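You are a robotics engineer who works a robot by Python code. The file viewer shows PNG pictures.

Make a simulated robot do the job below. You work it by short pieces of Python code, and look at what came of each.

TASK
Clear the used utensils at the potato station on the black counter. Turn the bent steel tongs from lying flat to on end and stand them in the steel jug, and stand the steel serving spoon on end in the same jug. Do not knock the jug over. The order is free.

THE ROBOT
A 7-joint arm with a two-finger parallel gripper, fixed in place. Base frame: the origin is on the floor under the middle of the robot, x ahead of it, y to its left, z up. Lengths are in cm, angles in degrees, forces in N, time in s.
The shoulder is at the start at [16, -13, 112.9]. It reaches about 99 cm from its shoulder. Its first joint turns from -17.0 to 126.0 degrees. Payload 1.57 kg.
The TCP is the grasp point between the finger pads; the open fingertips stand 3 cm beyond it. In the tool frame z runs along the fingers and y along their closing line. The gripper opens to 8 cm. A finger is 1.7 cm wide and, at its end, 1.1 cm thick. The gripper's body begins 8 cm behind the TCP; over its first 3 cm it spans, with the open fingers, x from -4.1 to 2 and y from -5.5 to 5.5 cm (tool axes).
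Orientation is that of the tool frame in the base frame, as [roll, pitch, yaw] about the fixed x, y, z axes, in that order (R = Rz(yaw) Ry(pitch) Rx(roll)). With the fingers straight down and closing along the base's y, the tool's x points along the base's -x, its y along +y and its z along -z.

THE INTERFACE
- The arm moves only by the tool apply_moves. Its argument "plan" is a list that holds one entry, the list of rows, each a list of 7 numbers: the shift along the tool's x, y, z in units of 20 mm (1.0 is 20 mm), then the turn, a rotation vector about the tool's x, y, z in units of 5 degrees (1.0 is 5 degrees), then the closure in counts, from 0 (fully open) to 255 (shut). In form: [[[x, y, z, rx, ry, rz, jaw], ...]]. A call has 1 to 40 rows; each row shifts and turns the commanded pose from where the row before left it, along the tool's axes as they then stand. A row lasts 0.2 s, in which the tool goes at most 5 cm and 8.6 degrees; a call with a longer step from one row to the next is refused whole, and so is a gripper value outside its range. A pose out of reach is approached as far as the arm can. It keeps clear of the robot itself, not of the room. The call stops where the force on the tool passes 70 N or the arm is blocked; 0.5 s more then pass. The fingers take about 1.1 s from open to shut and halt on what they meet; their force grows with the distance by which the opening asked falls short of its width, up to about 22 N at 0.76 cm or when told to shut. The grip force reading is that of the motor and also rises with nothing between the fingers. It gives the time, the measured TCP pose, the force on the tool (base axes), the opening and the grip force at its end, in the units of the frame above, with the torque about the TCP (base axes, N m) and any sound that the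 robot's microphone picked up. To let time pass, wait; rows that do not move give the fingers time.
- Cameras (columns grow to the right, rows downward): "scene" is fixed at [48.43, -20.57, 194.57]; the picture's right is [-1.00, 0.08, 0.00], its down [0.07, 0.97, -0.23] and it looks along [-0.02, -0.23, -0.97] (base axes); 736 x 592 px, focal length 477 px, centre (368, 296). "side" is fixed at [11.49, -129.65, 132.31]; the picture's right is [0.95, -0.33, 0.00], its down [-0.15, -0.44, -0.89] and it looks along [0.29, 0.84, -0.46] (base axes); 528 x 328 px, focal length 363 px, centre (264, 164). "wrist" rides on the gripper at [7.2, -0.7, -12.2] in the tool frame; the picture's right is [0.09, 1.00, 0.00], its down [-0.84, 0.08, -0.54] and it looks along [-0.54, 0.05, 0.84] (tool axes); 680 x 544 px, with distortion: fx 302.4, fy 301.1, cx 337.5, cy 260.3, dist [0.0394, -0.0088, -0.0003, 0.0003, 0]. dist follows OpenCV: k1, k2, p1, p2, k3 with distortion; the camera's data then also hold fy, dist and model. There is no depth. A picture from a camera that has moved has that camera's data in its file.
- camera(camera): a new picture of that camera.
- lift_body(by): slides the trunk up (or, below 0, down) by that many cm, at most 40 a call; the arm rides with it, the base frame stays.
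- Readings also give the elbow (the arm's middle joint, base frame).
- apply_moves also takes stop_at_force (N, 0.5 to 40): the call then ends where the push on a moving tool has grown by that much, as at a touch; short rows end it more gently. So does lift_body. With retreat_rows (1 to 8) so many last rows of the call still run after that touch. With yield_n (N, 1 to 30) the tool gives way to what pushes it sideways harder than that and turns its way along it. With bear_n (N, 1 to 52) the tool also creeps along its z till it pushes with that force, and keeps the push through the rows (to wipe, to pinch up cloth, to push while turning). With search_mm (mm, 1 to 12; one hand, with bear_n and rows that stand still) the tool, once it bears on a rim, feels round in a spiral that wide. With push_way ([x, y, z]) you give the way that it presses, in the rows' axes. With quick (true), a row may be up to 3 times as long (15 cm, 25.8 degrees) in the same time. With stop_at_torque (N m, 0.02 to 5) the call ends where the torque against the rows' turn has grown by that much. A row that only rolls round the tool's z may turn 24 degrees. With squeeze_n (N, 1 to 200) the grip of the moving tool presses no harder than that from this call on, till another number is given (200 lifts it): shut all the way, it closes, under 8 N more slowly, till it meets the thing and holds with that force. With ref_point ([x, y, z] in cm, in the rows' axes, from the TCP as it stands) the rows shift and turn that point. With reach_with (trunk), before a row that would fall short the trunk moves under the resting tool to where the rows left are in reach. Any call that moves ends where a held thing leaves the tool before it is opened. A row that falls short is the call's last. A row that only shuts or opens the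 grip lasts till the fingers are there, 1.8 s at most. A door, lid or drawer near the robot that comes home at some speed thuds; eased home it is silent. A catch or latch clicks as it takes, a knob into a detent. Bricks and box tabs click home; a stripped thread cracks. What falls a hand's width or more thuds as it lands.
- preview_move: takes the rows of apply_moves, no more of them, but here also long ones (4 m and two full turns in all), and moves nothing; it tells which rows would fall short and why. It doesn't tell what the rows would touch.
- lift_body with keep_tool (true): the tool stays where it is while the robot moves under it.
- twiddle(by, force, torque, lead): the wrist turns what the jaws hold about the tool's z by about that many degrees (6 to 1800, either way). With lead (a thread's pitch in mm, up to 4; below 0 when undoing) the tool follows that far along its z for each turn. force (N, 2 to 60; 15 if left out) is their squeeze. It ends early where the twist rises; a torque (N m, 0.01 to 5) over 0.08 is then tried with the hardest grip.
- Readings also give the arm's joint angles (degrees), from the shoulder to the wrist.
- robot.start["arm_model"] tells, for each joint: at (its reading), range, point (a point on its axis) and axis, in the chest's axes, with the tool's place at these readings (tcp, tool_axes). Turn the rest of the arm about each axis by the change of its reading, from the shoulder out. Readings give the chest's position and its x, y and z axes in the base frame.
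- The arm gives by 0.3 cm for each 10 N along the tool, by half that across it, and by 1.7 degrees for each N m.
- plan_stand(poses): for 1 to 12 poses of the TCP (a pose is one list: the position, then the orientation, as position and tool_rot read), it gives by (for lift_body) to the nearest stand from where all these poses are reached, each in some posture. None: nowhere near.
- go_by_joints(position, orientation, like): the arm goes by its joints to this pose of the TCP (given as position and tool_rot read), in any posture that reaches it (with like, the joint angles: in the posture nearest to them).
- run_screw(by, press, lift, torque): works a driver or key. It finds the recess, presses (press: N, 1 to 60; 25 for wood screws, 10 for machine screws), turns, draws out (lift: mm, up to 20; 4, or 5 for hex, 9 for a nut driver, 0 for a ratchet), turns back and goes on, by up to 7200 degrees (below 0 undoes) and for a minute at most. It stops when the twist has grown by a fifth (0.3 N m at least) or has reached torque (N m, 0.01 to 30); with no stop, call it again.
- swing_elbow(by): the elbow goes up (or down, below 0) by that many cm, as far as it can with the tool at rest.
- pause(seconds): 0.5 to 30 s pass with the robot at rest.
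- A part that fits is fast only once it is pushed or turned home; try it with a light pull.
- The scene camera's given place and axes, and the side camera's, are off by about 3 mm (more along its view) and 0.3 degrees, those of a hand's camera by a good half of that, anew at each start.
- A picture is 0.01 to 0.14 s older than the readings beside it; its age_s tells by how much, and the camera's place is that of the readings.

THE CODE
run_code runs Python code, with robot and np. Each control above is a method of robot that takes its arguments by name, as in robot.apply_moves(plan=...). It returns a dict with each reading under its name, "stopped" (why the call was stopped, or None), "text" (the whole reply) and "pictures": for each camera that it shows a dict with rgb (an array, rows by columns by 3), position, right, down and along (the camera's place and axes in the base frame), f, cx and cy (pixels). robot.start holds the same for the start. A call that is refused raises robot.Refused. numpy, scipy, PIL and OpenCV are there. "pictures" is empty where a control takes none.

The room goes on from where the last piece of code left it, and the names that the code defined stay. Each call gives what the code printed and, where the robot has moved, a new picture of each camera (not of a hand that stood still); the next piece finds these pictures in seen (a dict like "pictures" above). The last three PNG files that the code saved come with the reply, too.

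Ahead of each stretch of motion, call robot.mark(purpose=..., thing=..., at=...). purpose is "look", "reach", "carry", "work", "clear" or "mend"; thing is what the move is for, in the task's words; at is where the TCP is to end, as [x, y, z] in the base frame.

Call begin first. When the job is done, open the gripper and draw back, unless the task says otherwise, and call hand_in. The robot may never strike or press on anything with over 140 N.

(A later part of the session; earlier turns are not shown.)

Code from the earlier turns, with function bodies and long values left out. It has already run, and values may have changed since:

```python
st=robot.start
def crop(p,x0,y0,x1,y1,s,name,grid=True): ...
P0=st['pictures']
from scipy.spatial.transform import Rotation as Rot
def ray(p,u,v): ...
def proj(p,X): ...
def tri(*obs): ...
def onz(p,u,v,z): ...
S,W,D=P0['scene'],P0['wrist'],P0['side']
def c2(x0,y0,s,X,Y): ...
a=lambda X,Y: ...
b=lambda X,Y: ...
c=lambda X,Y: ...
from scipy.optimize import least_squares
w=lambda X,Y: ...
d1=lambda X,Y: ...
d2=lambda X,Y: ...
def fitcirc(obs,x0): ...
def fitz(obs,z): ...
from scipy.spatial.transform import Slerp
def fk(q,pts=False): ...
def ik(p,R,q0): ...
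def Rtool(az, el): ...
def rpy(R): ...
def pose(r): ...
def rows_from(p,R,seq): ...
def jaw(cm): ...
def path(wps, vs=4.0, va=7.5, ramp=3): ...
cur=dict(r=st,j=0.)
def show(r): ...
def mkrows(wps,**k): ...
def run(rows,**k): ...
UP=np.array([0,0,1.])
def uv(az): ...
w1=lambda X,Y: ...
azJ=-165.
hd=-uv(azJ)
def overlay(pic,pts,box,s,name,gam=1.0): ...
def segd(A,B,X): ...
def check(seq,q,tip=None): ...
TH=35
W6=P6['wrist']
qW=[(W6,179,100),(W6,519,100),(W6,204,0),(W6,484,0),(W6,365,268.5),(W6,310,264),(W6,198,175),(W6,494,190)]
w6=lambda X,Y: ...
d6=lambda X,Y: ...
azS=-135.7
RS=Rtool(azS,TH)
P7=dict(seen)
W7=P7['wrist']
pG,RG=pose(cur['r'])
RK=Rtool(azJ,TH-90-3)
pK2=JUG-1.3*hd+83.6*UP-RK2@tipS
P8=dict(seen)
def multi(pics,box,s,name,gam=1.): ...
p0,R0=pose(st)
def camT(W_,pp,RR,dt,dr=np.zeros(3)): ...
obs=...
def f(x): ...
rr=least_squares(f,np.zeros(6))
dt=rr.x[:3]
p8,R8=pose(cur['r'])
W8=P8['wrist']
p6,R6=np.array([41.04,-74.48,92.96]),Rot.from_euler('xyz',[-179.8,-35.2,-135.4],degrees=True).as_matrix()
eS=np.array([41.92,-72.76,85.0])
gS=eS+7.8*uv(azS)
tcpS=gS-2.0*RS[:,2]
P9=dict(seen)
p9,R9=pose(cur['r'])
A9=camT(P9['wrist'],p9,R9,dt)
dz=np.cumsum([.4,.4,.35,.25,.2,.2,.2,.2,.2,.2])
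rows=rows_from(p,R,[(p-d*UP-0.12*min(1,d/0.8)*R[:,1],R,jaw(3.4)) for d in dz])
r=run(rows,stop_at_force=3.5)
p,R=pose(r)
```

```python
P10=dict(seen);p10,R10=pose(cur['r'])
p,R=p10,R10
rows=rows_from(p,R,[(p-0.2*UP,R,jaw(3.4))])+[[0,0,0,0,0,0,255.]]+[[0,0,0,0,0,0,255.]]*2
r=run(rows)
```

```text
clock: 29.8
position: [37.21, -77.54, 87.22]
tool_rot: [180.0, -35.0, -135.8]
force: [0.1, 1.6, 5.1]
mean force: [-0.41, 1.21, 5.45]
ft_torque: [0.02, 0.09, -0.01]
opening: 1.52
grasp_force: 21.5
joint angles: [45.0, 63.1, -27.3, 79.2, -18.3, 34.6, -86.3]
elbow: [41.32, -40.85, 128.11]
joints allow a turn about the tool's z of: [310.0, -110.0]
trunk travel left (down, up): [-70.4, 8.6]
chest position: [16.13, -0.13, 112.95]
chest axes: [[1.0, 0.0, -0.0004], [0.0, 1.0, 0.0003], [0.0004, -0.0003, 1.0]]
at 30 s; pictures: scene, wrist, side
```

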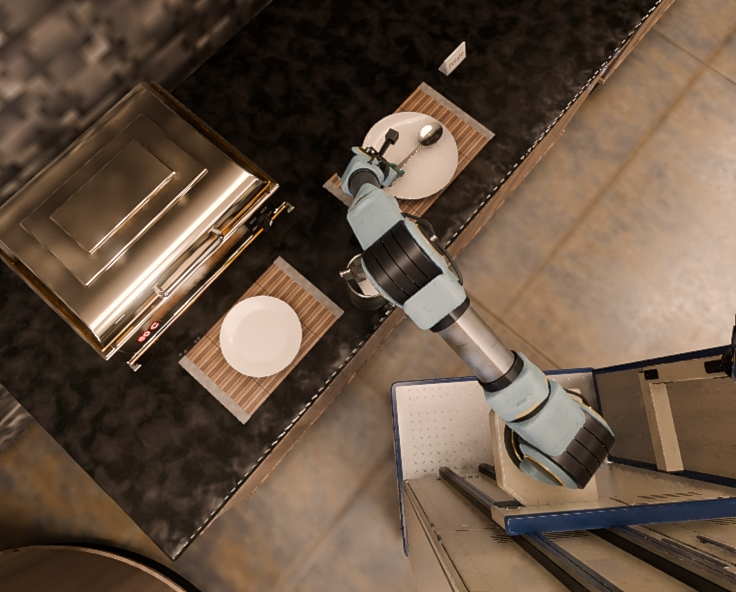

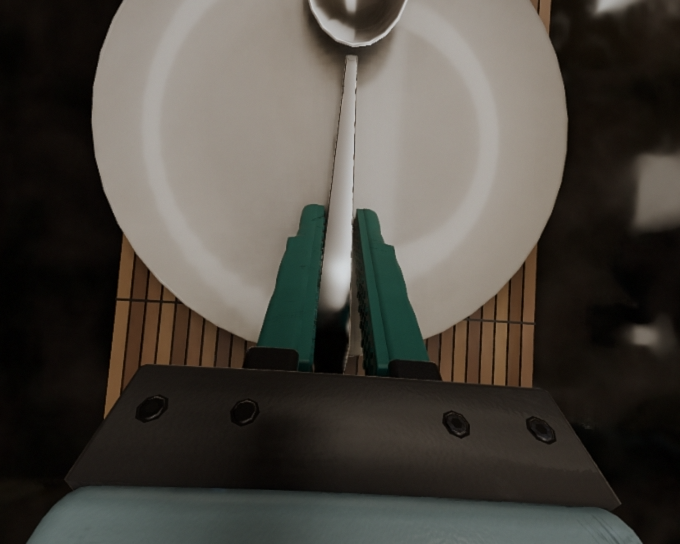

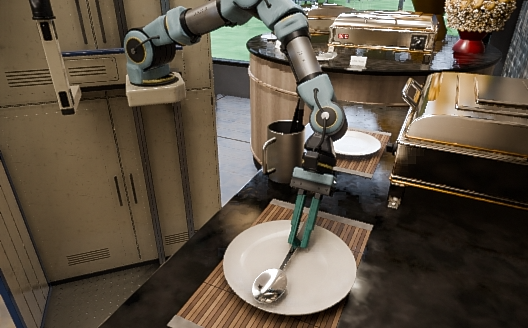

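```python
P11=dict(seen);pG,RG=pose(cur['r'])
robot.mark(purpose='carry',thing='steel serving spoon',at=[float(x) for x in pK2-2*UP])
rows=rows_from(pG,RG,[(pG+d*UP,RG,255) for d in (0.3,0.7,1.3,2.0,2.6,3.0)])
r=run(rows)
```

```text
clock: 31.5
position: [37.26, -77.54, 89.9]
tool_rot: [-179.8, -34.9, -135.7]
force: [0.4, 0.2, -0.5]
ft_torque: [0.06, -0.08, 0.03]
opening: 1.51
grasp_force: 21.7
joint angles: [45.1, 59.9, -27.0, 80.1, -18.6, 36.3, -87.7]
elbow: [40.83, -40.01, 129.93]
joints allow a turn about the tool's z of: [310.0, -110.0]
trunk travel left (down, up): [-70.4, 8.6]
chest position: [16.15, -0.15, 112.95]
chest axes: [[1.0, 0.0, -0.0005], [0.0, 1.0, 0.0006], [0.0005, -0.0006, 1.0]]
at 31 s; pictures: scene, wrist, side
```

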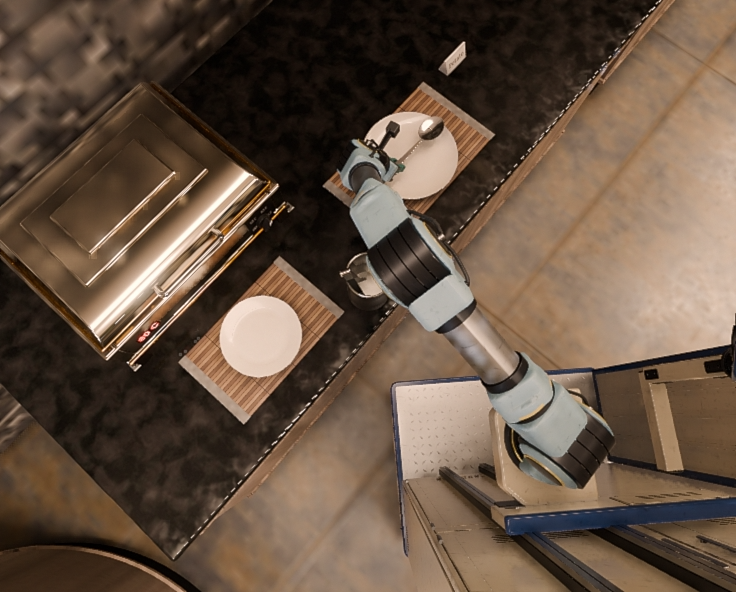

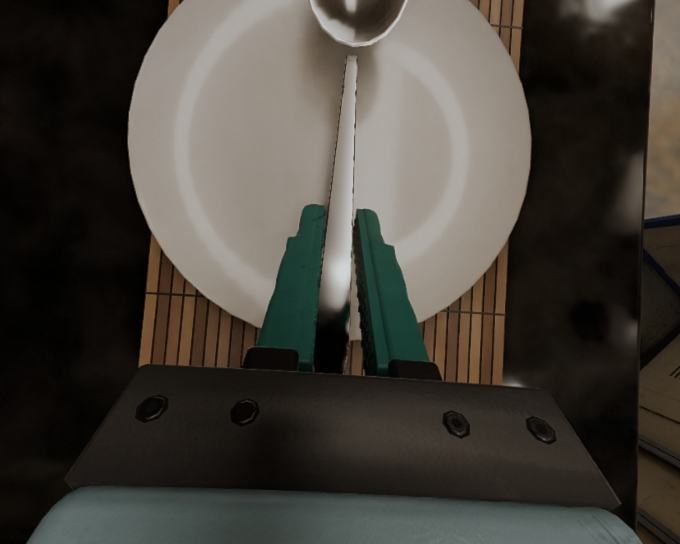

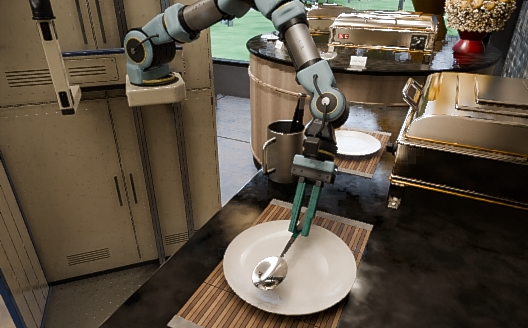

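```python
P12=dict(seen)
endS=RG.T@(np.array([41.85,-72.8,85.6])-pG);tipS=RG.T@(np.array([41.85,-72.8,85.6])+24.6*uv(azS)-pG)
print(endS,tipS);tipS[1]=0.1;endS[1]=0.05
JUG=np.array([45.7,-48.33,0])
pK=JUG-1.2*hd+100.3*UP-RK@tipS
p,R=pose(cur['r']);sl=Slerp([0,1],Rot.from_matrix([R,RK]))
Ra,Rb=sl(0.42).as_matrix(),sl(0.82).as_matrix()
wps=[(np.array([29.,-80.,91.5])-Ra@tipS,Ra,255),(np.array([38.5,-60.,99.6])-Rb@tipS,Rb,255),(pK,RK,255)]
seq=path([(p,R,255)]+wps,vs=2.8,va=5.5,ramp=5)
q=check(seq,np.array(cur['r']['joint angles']),tipS)
rows=rows_from(p,R,seq);print(len(rows))
multi([P11['wrist'],P12['wrist']],(280,0,420,290),3,'c.png',.8)
multi([P7['side'],P11['side'],P12['side']],(243,205,328,312),6,'a.png')
```

```text
[-6.36  0.16 -2.48] [13.79  0.12 11.63]
[ 37.31 -77.51  90.24] fing 21.7 body 19.0 cam 26.1 fore 17.4 wrist [ 46. -69. 109.] [ 47.  59. -24.  80. -21.  37. -87.] (array([ 24.39, -89.95,  88.3 ]), 46.8)
[ 37.42 -77.44  90.92] fing 21.7 body 19.6 cam 26.6 fore 18.6 wrist [ 46. -69. 110.] [ 50.  57. -21.  79. -22.  38. -87.] (array([ 24.47, -89.74,  88.41]), 46.5)
[ 37.59 -77.28  91.94] fing 21.9 body 20.5 cam 27.2 fore 20.2 wrist [ 45. -69. 112.] [ 52.  55. -17.  79. -23.  40. -87.] (array([ 24.61, -89.35,  88.57]), 46.1)
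[ 37.8  -76.96  93.29] fing 22.1 body 21.4 cam 27.9 fore 22.1 wrist [ 44. -70. 114.] [ 56.  53. -13.  79. -22.  41. -89.] (array([ 24.86, -88.7 ,  88.79]), 45.4)
[ 38.05 -76.44  94.99] fing 22.3 body 22.2 cam 28.7 fore 24.3 wrist [ 43. -70. 116.] [ 60.  50.  -8.  79. -20.  44. -91.] (array([ 25.26, -87.71,  89.09]), 44.4)
[ 38.32 -75.71  96.85] fing 22.6 body 22.7 cam 29.5 fore 26.6 wrist [ 42. -71. 118.] [ 64.  48.  -3.  79. -17.  46. -93.] (array([ 25.81, -86.41,  89.46]), 43.0)
[ 38.58 -74.86  98.72] fing 22.5 body 23.1 cam 30.2 fore 28.7 wrist [ 41. -71. 121.] [ 67.  46.   0.  80. -13.  48. -96.] (array([ 26.49, -84.92,  89.89]), 41.3)
[ 38.83 -73.91 100.58] fing 21.9 body 23.5 cam 30.8 fore 30.6 wrist [ 39. -71. 123.] [ 70.  43.   4.  80.  -9.  50. -98.] (array([ 27.27, -83.28,  90.38]), 39.5)
[ 39.07 -72.89 102.44] fing 21.0 body 24.0 cam 31.3 fore 32.5 wrist [ 38. -71. 125.] [  73.   42.    6.   81.   -4.   52. -100.] (array([ 28.17, -81.53,  90.95]), 37.5)
[ 39.29 -71.83 104.31] fing 20.0 body 24.6 cam 31.7 fore 34.2 wrist [ 36. -71. 127.] [  76.   40.    8.   81.    1.   54. -103.] (array([ 29.17, -79.7 ,  91.62]), 35.5)
[ 39.49 -70.54 106.4 ] fing 19.2 body 25.3 cam 32.1 fore 35.8 wrist [ 35. -70. 128.] [  78.   37.   10.   82.    6.   56. -105.] (array([ 30.24, -77.59,  92.61]), 33.1)
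[ 39.65 -68.99 108.63] fing 18.5 body 26.0 cam 32.4 fore 37.4 wrist [ 33. -70. 130.] [  80.   35.   10.   84.   12.   59. -107.] (array([ 31.35, -75.23,  93.87]), 30.5)
[ 39.79 -67.31 110.77] fing 18.2 body 26.7 cam 32.6 fore 38.7 wrist [ 32. -69. 132.] [  81.   32.   11.   86.   17.   61. -108.] (array([ 32.47, -72.78,  95.21]), 27.8)
[ 39.93 -65.49 112.79] fing 18.1 body 27.4 cam 32.7 fore 39.7 wrist [ 31. -68. 133.] [  83.   29.   11.   88.   23.   63. -110.] (array([ 33.64, -70.18,  96.55]), 25.0)
[ 40.09 -63.5  114.64] fing 18.3 body 27.6 cam 32.5 fore 40.5 wrist [ 29. -66. 134.] [  84.   27.   11.   91.   28.   64. -112.] (array([ 34.9 , -67.39,  97.8 ]), 21.9)
[ 40.28 -61.29 116.21] fing 18.2 body 27.4 cam 32.1 fore 40.9 wrist [ 28. -65. 135.] [  85.   24.   10.   95.   34.   66. -114.] (array([ 36.34, -64.33,  98.87]), 18.5)
[ 40.51 -58.99 117.23] fing 16.9 body 26.8 cam 31.1 fore 40.7 wrist [ 27. -63. 135.] [  85.   21.   10.   99.   40.   67. -116.] (array([ 37.9 , -61.17,  99.51]), 15.0)
[ 40.82 -56.63 117.64] fing 15.5 body 25.8 cam 29.6 fore 40.0 wrist [ 26. -61. 134.] [  86.   19.    9.  104.   46.   68. -120.] (array([ 39.57, -57.96,  99.69]), 11.4)
[ 41.21 -54.26 117.92] fing 14.3 body 24.8 cam 28.0 fore 39.1 wrist [ 25. -59. 133.] [  86.   17.    8.  109.   51.   69. -122.] (array([ 41.23, -54.84,  99.89]), 7.9)
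[ 41.55 -52.32 118.07] fing 13.5 body 24.0 cam 26.8 fore 38.3 wrist [ 24. -57. 132.] [  86.   15.    7.  113.   56.   70. -125.] (array([ 42.57, -52.34, 100.06]), 5.1)
[ 41.82 -50.86 118.14] fing 13.1 body 23.5 cam 25.9 fore 37.7 wrist [ 24. -56. 131.] [  85.   14.    7.  116.   59.   70. -127.] (array([ 43.56, -50.48, 100.18]), 3.0)
[ 42.01 -49.89 118.16] fing 12.8 body 23.1 cam 25.3 fore 37.3 wrist [ 24. -55. 130.] [  85.   14.    6.  118.   61.   71. -128.] (array([ 44.21, -49.25, 100.26]), 1.7)
[ 42.1  -49.4  118.16] fing 12.7 body 22.9 cam 25.0 fore 37.1 wrist [ 24. -54. 130.] [  84.   13.    5.  119.   62.   71. -129.] (array([ 44.54, -48.64, 100.3 ]), 1.2)
23
at 31 s; pictures: c.png, a.png
```

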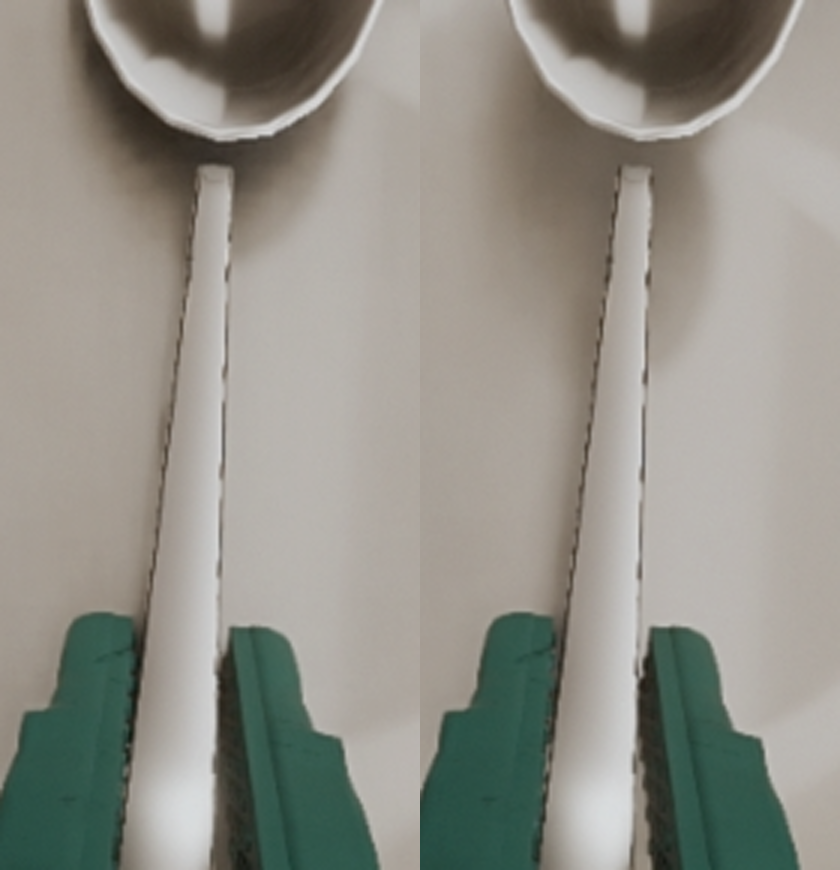

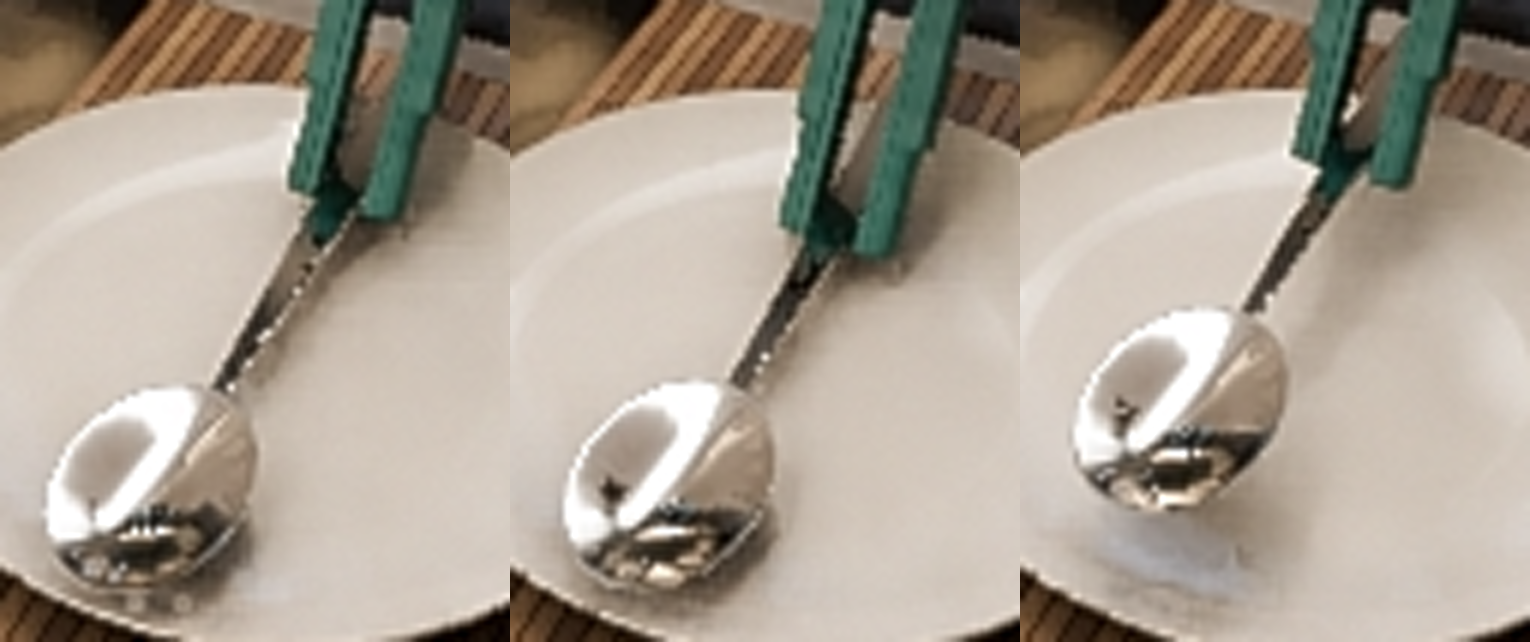

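```python
r=run(rows);print(pK,rpy(RK))
```

```text
clock: 36.6
position: [42.25, -49.26, 118.22]
tool_rot: [179.7, 57.8, -165.3]
force: [0.6, 0.0, -1.4]
ft_torque: [-0.03, -0.01, 0.0]
opening: 1.51
grasp_force: 22.3
joint angles: [93.2, 13.4, 15.9, 119.2, 60.3, 68.8, -126.9]
elbow: [16.46, -25.76, 151.26]
joints allow a turn about the tool's z of: [300.0, -40.0]
trunk travel left (down, up): [-70.4, 8.6]
chest position: [16.12, -0.12, 112.95]
chest axes: [[1.0, 0.0, -0.0003], [0.0, 1.0, 0.0003], [0.0003, -0.0003, 1.0]]
[ 42.1  -49.4  118.16] [-180.   58. -165.]
at 37 s; pictures: scene, wrist, side
```

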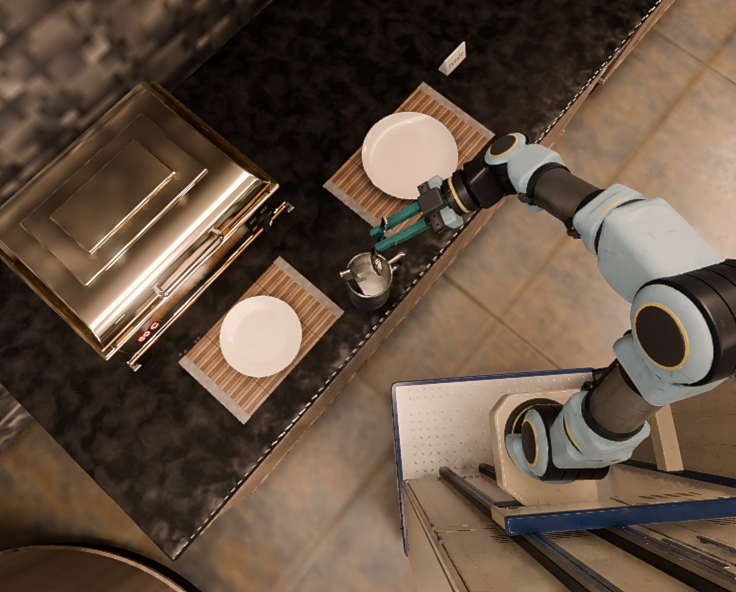

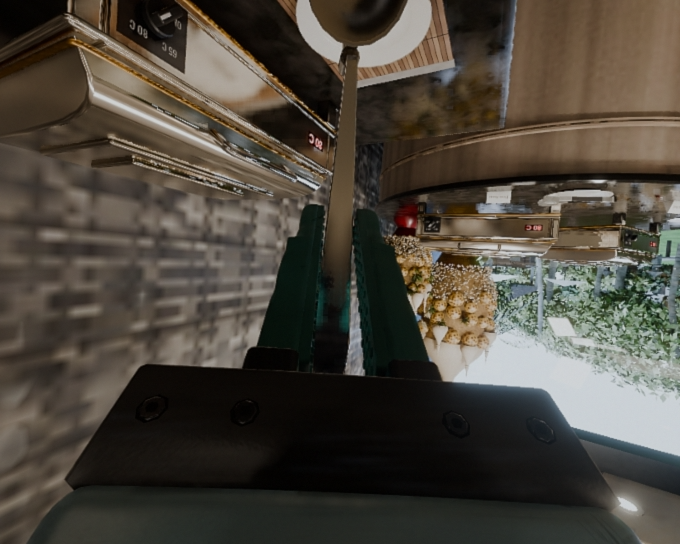

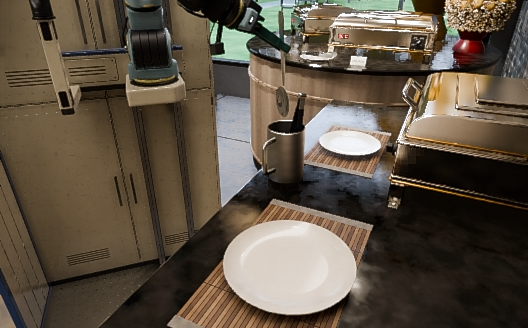

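```python
P13=dict(seen);p,R=pose(cur['r'])
axS=(tipS-endS)/np.linalg.norm(tipS-endS);Y=np.array([0,1.,0])
bowl=[p+R@(tipS-3.8*axS+3.8*np.cos(t)*axS+2.8*np.sin(t)*Y) for t in np.radians(range(0,360,45))]
rim=[JUG+97.1*UP+5*uv(t) for t in range(0,360,30)]
fing=[p+R@np.array([sx*.85,sy*1.3,3]) for sx in(1,-1) for sy in (1,-1)]
pts=rim+bowl+[p+R@endS]+fing
overlay(P13['side'],pts,(250,5,330,145),7,'a.png',.7);overlay(P13['scene'],pts,(330,205,420,320),9,'b.png',.8)
q=dict(P8['scene']);crop(q,330,240,415,320,11,'c.png')
```

```text
at 37 s; pictures: a.png, b.png, c.png
```

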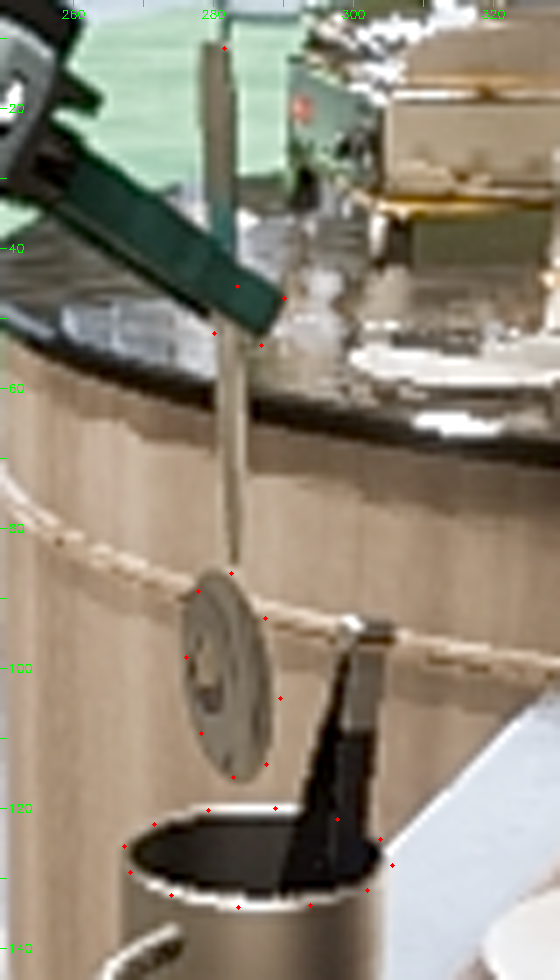

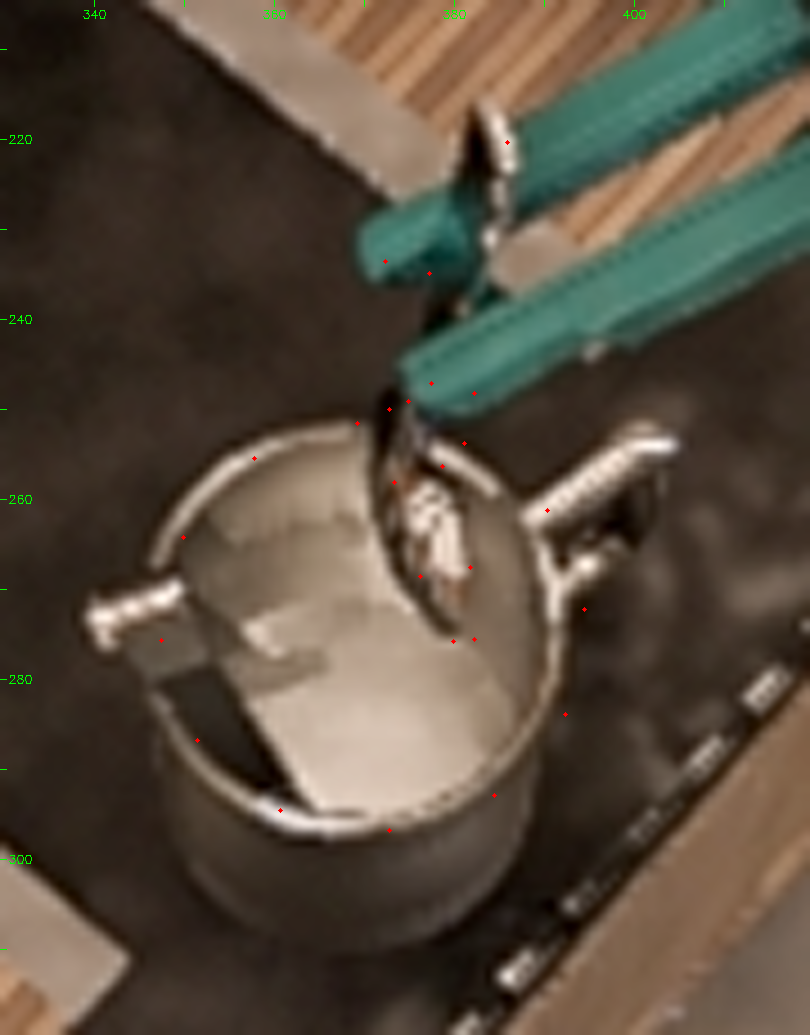

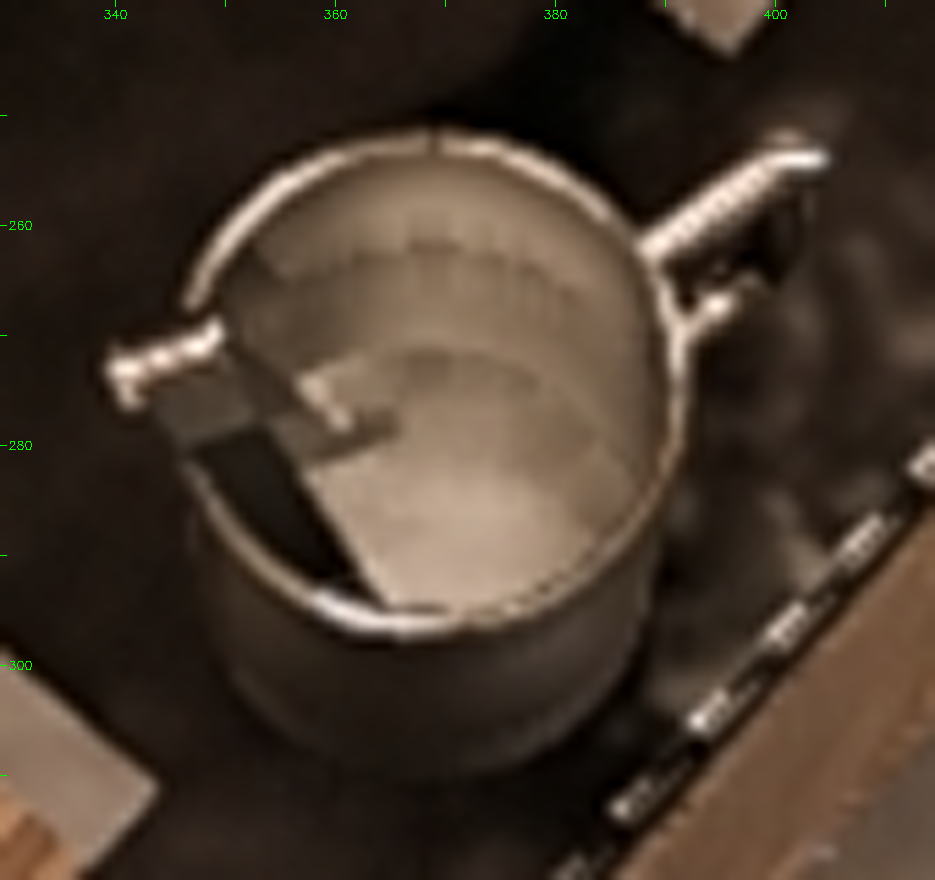

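```python
JUG=np.array([45.58,-48.35,0]);tipS2=tipS+0.25*axS
RK2=Rtool(azJ,TH-90-12)
pA=JUG-1.3*hd+84.6*UP-RK2@tipS2
print('finger corner',(pA+RK2@[.85,0,3])[2]-1.6,'cam',pA+RK2@[7.2,-.7,-12.2])
rows=mkrows([(pA,RK2,255)],vs=2.4)
pv=robot.preview_move(plan=[rows+rows_from(pA,RK2,[(pA-1.6*UP,RK2,255),(pA-1.6*UP-8*RK2[:,2]+3*UP,RK2,255)])]);print(pv['text'])
assert 'every row is in reach' in pv['text']
robot.mark(purpose='carry',thing='steel serving spoon',at=[float(x) for x in pA-1.1*UP])
r=run(rows)
if not r['stopped']:
    p,R=pose(r)
    r=run(rows_from(p,R,[(p-0.2*(i+1)*UP,R,255) for i in range(8)]),stop_at_force=2.5)
p,R=pose(r);print('tip',p+R@tipS2)
```

```text
finger corner 98.52936733408664 cam [ 25.78 -54.48 100.22]
every row is in reach
clock: 38.8
position: [39.18, -50.2, 102.07]
tool_rot: [-179.6, 66.7, -164.7]
force: [0.3, -1.4, -1.2]
ft_torque: [-0.01, 0.04, -0.01]
opening: 1.51
grasp_force: 22.1
joint angles: [96.8, 36.6, 13.2, 124.3, 68.0, 64.9, -157.0]
elbow: [13.62, -40.29, 142.93]
joints allow a turn about the tool's z of: [330.0, -30.0]
trunk travel left (down, up): [-70.4, 8.6]
chest position: [16.12, -0.14, 112.94]
chest axes: [[1.0, 0.0, -0.0002], [0.0, 1.0, 0.0005], [0.0002, -0.0005, 1.0]]
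clock: 40.8
position: [39.27, -50.22, 100.88]
tool_rot: [-179.7, 66.9, -164.9]
force: [0.1, 0.1, -1.3]
ft_torque: [-0.02, 0.03, -0.06]
opening: 1.51
grasp_force: 22.0
joint angles: [96.8, 38.1, 13.3, 124.1, 68.4, 64.3, -158.2]
elbow: [13.51, -40.94, 142.35]
joints allow a turn about the tool's z of: [330.0, -30.0]
trunk travel left (down, up): [-70.4, 8.6]
chest position: [16.12, -0.14, 112.94]
chest axes: [[1.0, 0.0, -0.0002], [0.0, 1.0, 0.0005], [0.0002, -0.0005, 1.0]]
stopped in row 7: the force on the tool changed by as much as was asked; the commanded pose now lies on the row's line, as far along as the tool got
tip [ 44.42 -48.79  83.39]
at 41 s; pictures: scene, wrist, side
```

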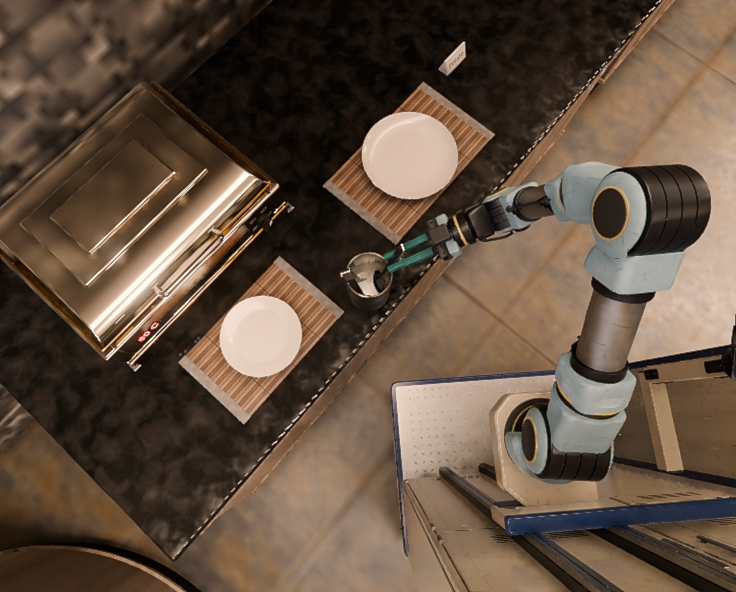

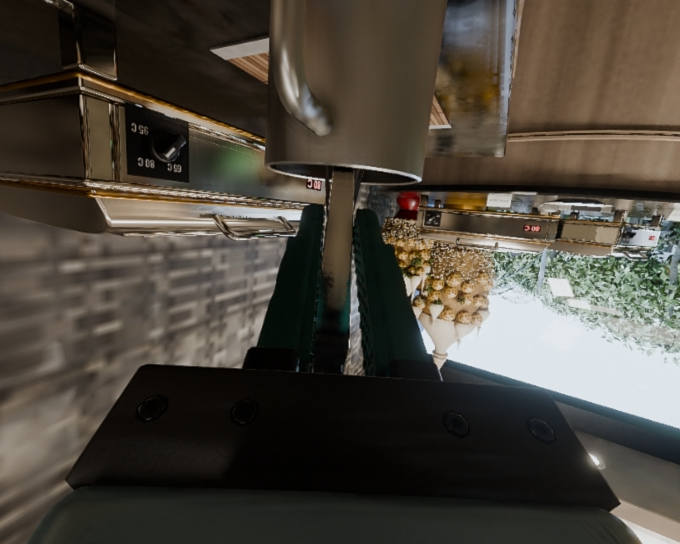

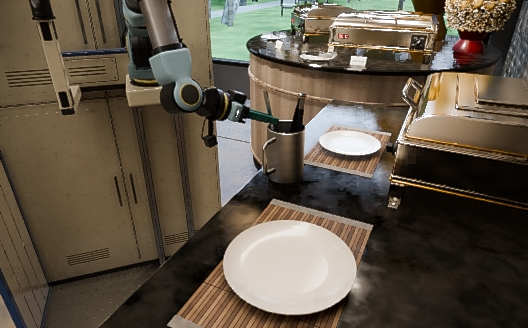

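```python
p,R=pose(cur['r'])
out=p-11*R[:,2]+5*UP
robot.mark(purpose='clear',thing='steel serving spoon',at=[float(x) for x in out])
r=run([[0,0,0,0,0,0,jaw(x)] for x in (2.2,5.0)])
```

```text
clock: 41.7
position: [39.24, -50.2, 100.93]
tool_rot: [-179.7, 66.9, -164.9]
force: [-0.8, 0.5, 0.1]
mean force: [0.09, 0.29, -0.27]
ft_torque: [-0.02, -0.02, 0.0]
opening: 5.04
grasp_force: 0.0
joint angles: [96.9, 38.1, 13.3, 124.2, 68.4, 64.4, -158.2]
elbow: [13.7, -40.66, 142.21]
joints allow a turn about the tool's z of: [330.0, -30.0]
trunk travel left (down, up): [-70.4, 8.6]
chest position: [16.11, -0.14, 112.94]
chest axes: [[1.0, 0.0, -0.0002], [0.0, 1.0, 0.0004], [0.0002, -0.0004, 1.0]]
at 42 s; pictures: scene, wrist, side
```

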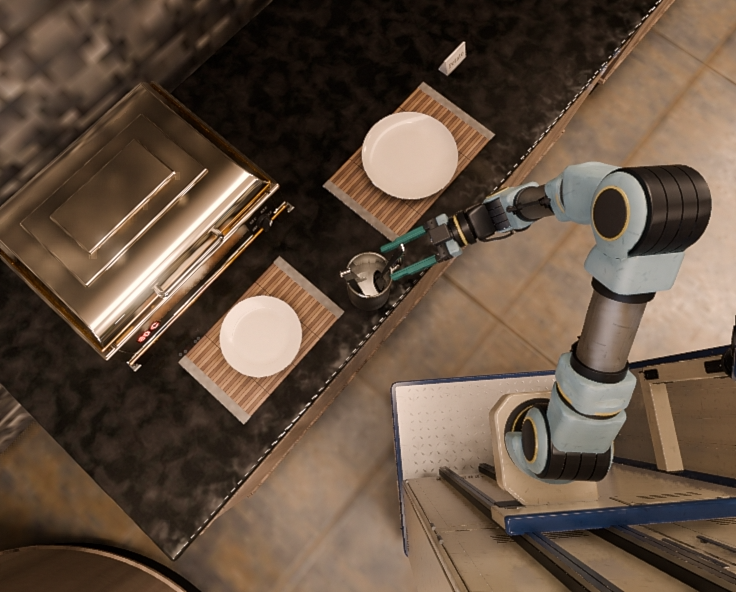

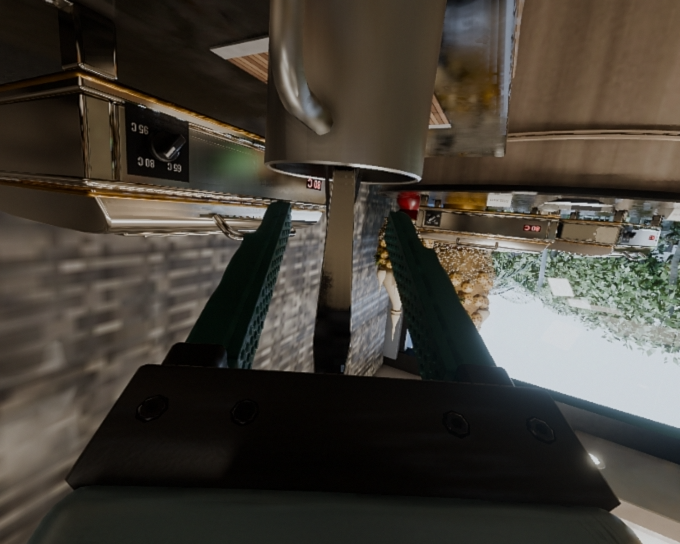

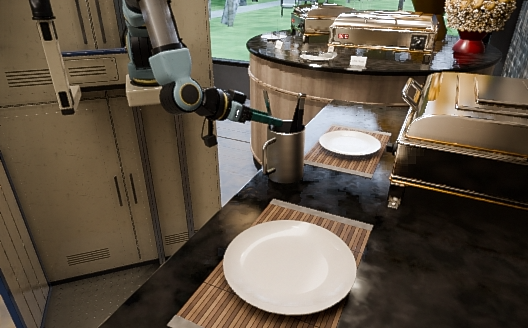

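```python
p,R=pose(cur['r'])
rows=mkrows([(p-5*R[:,2]+0.5*UP,R,0.),(out,R,0.)],vs=3.0)
pv=robot.preview_move(plan=[rows]);print(pv['text'])
assert 'every row is in reach' in pv['text']
r=run(rows)
```

```text
every row is in reach
clock: 44.0
position: [29.33, -52.81, 110.2]
tool_rot: [-179.8, 66.9, -165.0]
force: [-0.4, -0.5, -0.9]
ft_torque: [0.0, -0.01, 0.03]
opening: 8.0
grasp_force: 0.0
joint angles: [105.3, 28.2, 8.5, 118.1, 56.4, 79.8, -147.0]
elbow: [10.47, -34.77, 146.58]
joints allow a turn about the tool's z of: [330.0, -30.0]
trunk travel left (down, up): [-70.4, 8.6]
chest position: [16.11, -0.13, 112.94]
chest axes: [[1.0, 0.0, -0.0001], [0.0, 1.0, 0.0004], [0.0001, -0.0004, 1.0]]
at 44 s; pictures: scene, wrist, side
```

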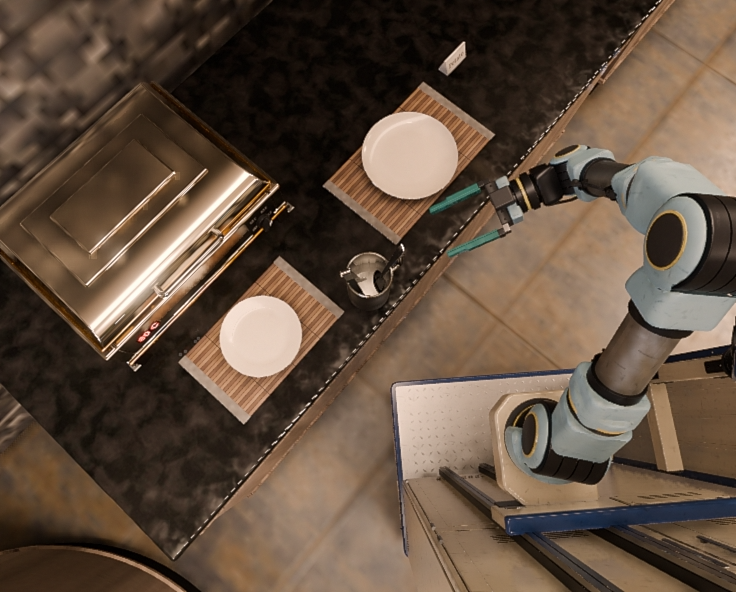

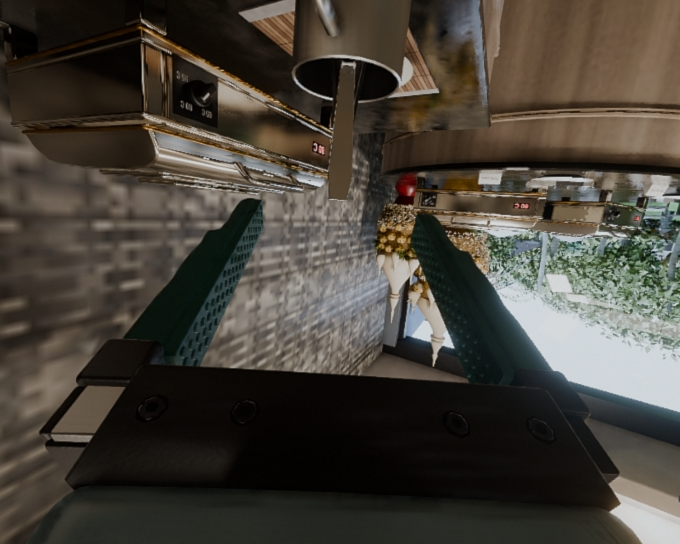

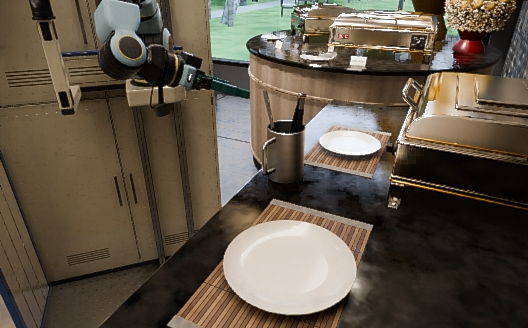

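```python
PF=dict(seen)
multi([P0['side'],PF['side']],(240,70,330,195),7,'a.png',.7)
multi([P0['scene'],PF['scene']],(310,70,500,320),4,'b.png',.8)
print('spoon top',tri((PF['scene'],402.5,247),(PF['side'],264.5,91),(PF['wrist'],338,199)),'tongs top',tri((PF['scene'],344,271.5),(PF['side'],302,94.5)))
```

```text
spoon top (array([ 39.33, -50.1 , 107.71]), [0.26, 0.23, 0.05]) tongs top (array([ 50.81, -46.87, 104.82]), [0.37, 0.37])
at 44 s; pictures: a.png, b.png
```

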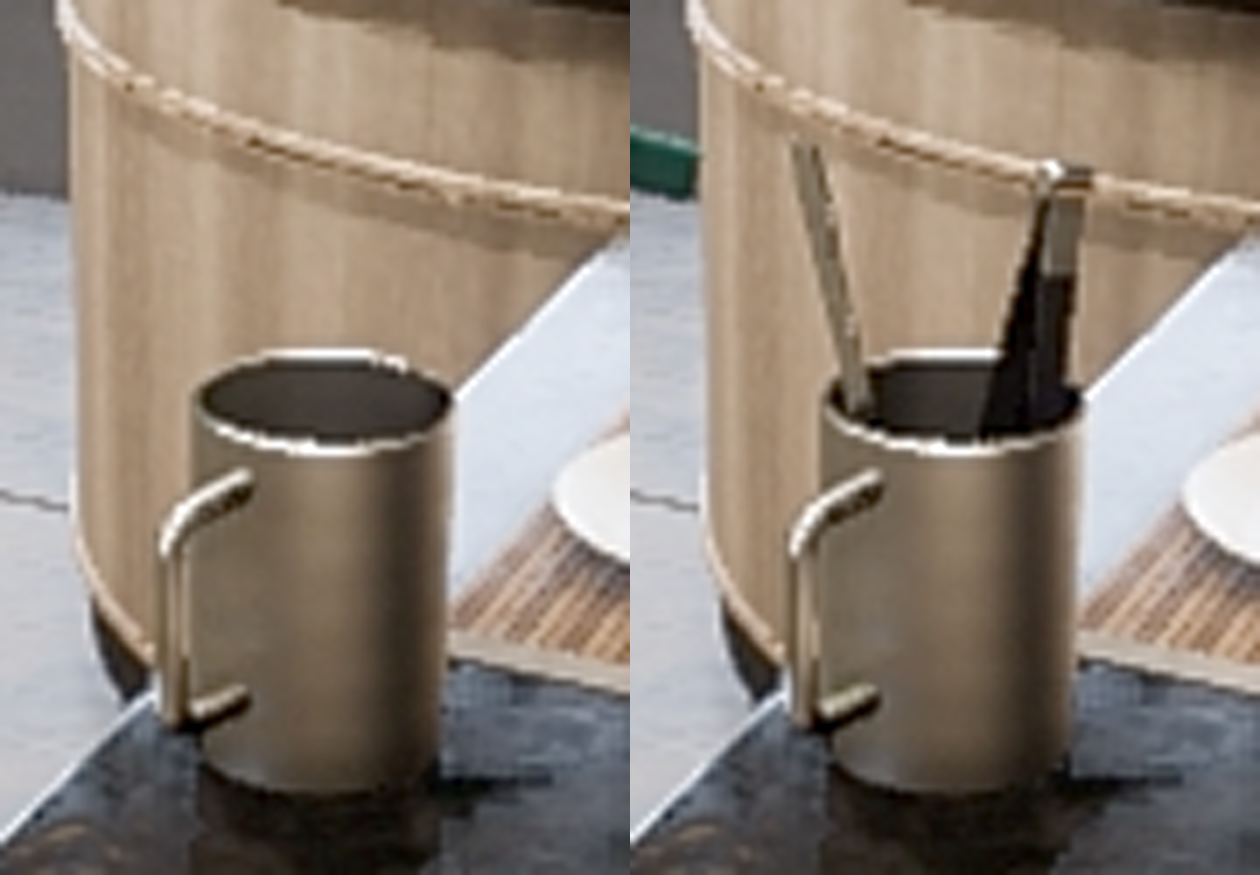

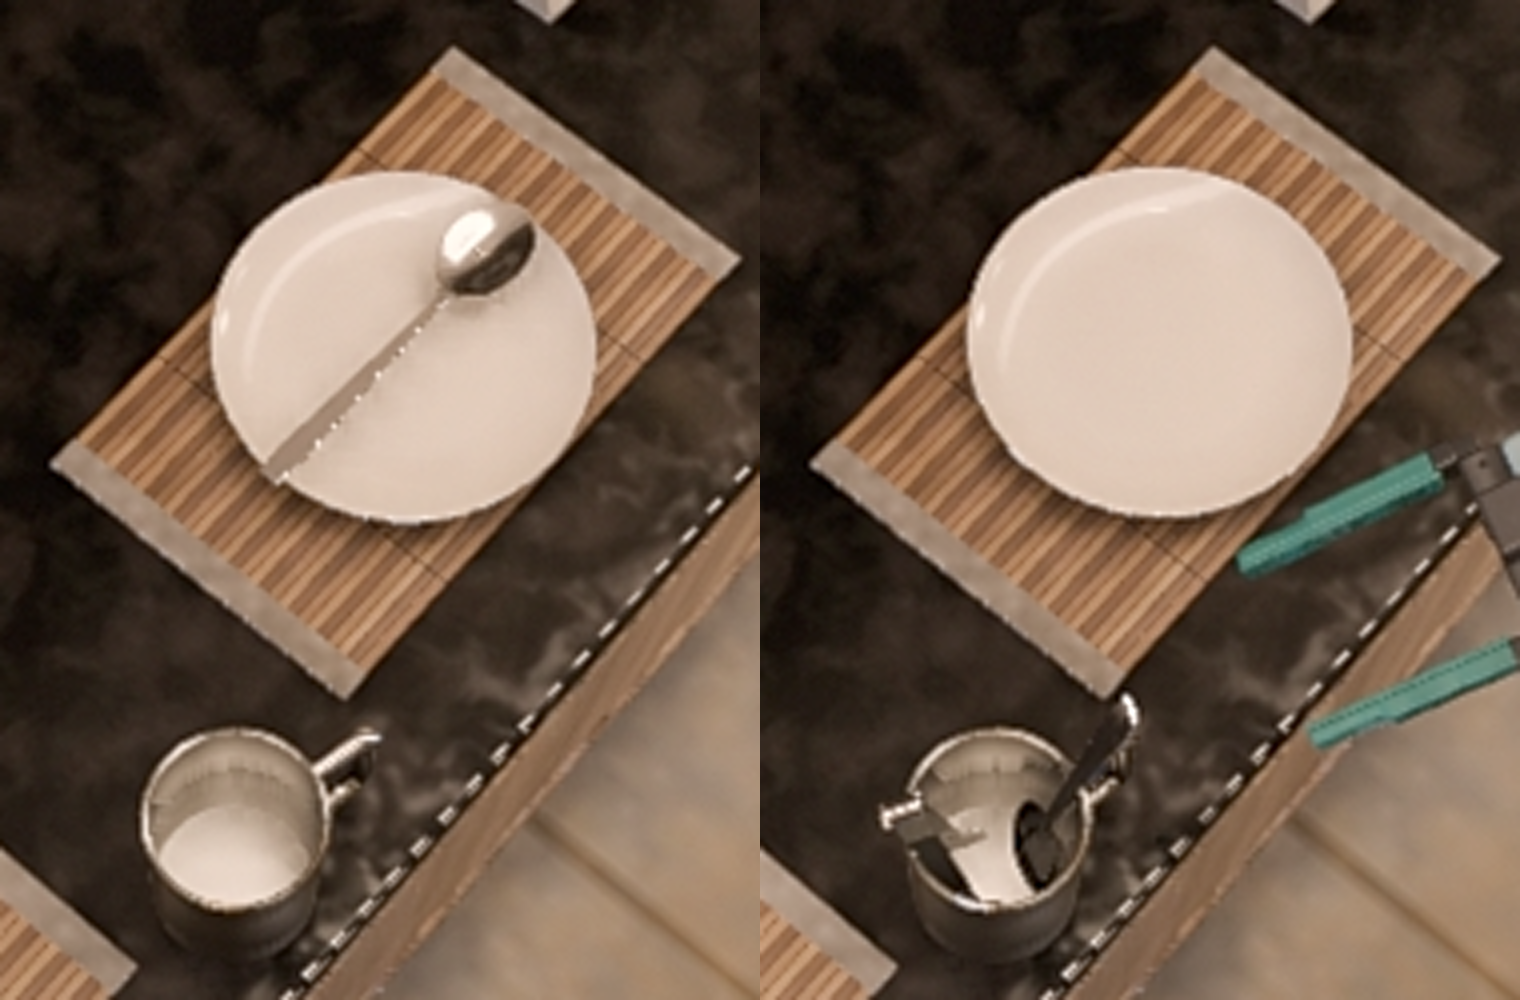

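Request:
hand_in()

```text
Handed in.
```

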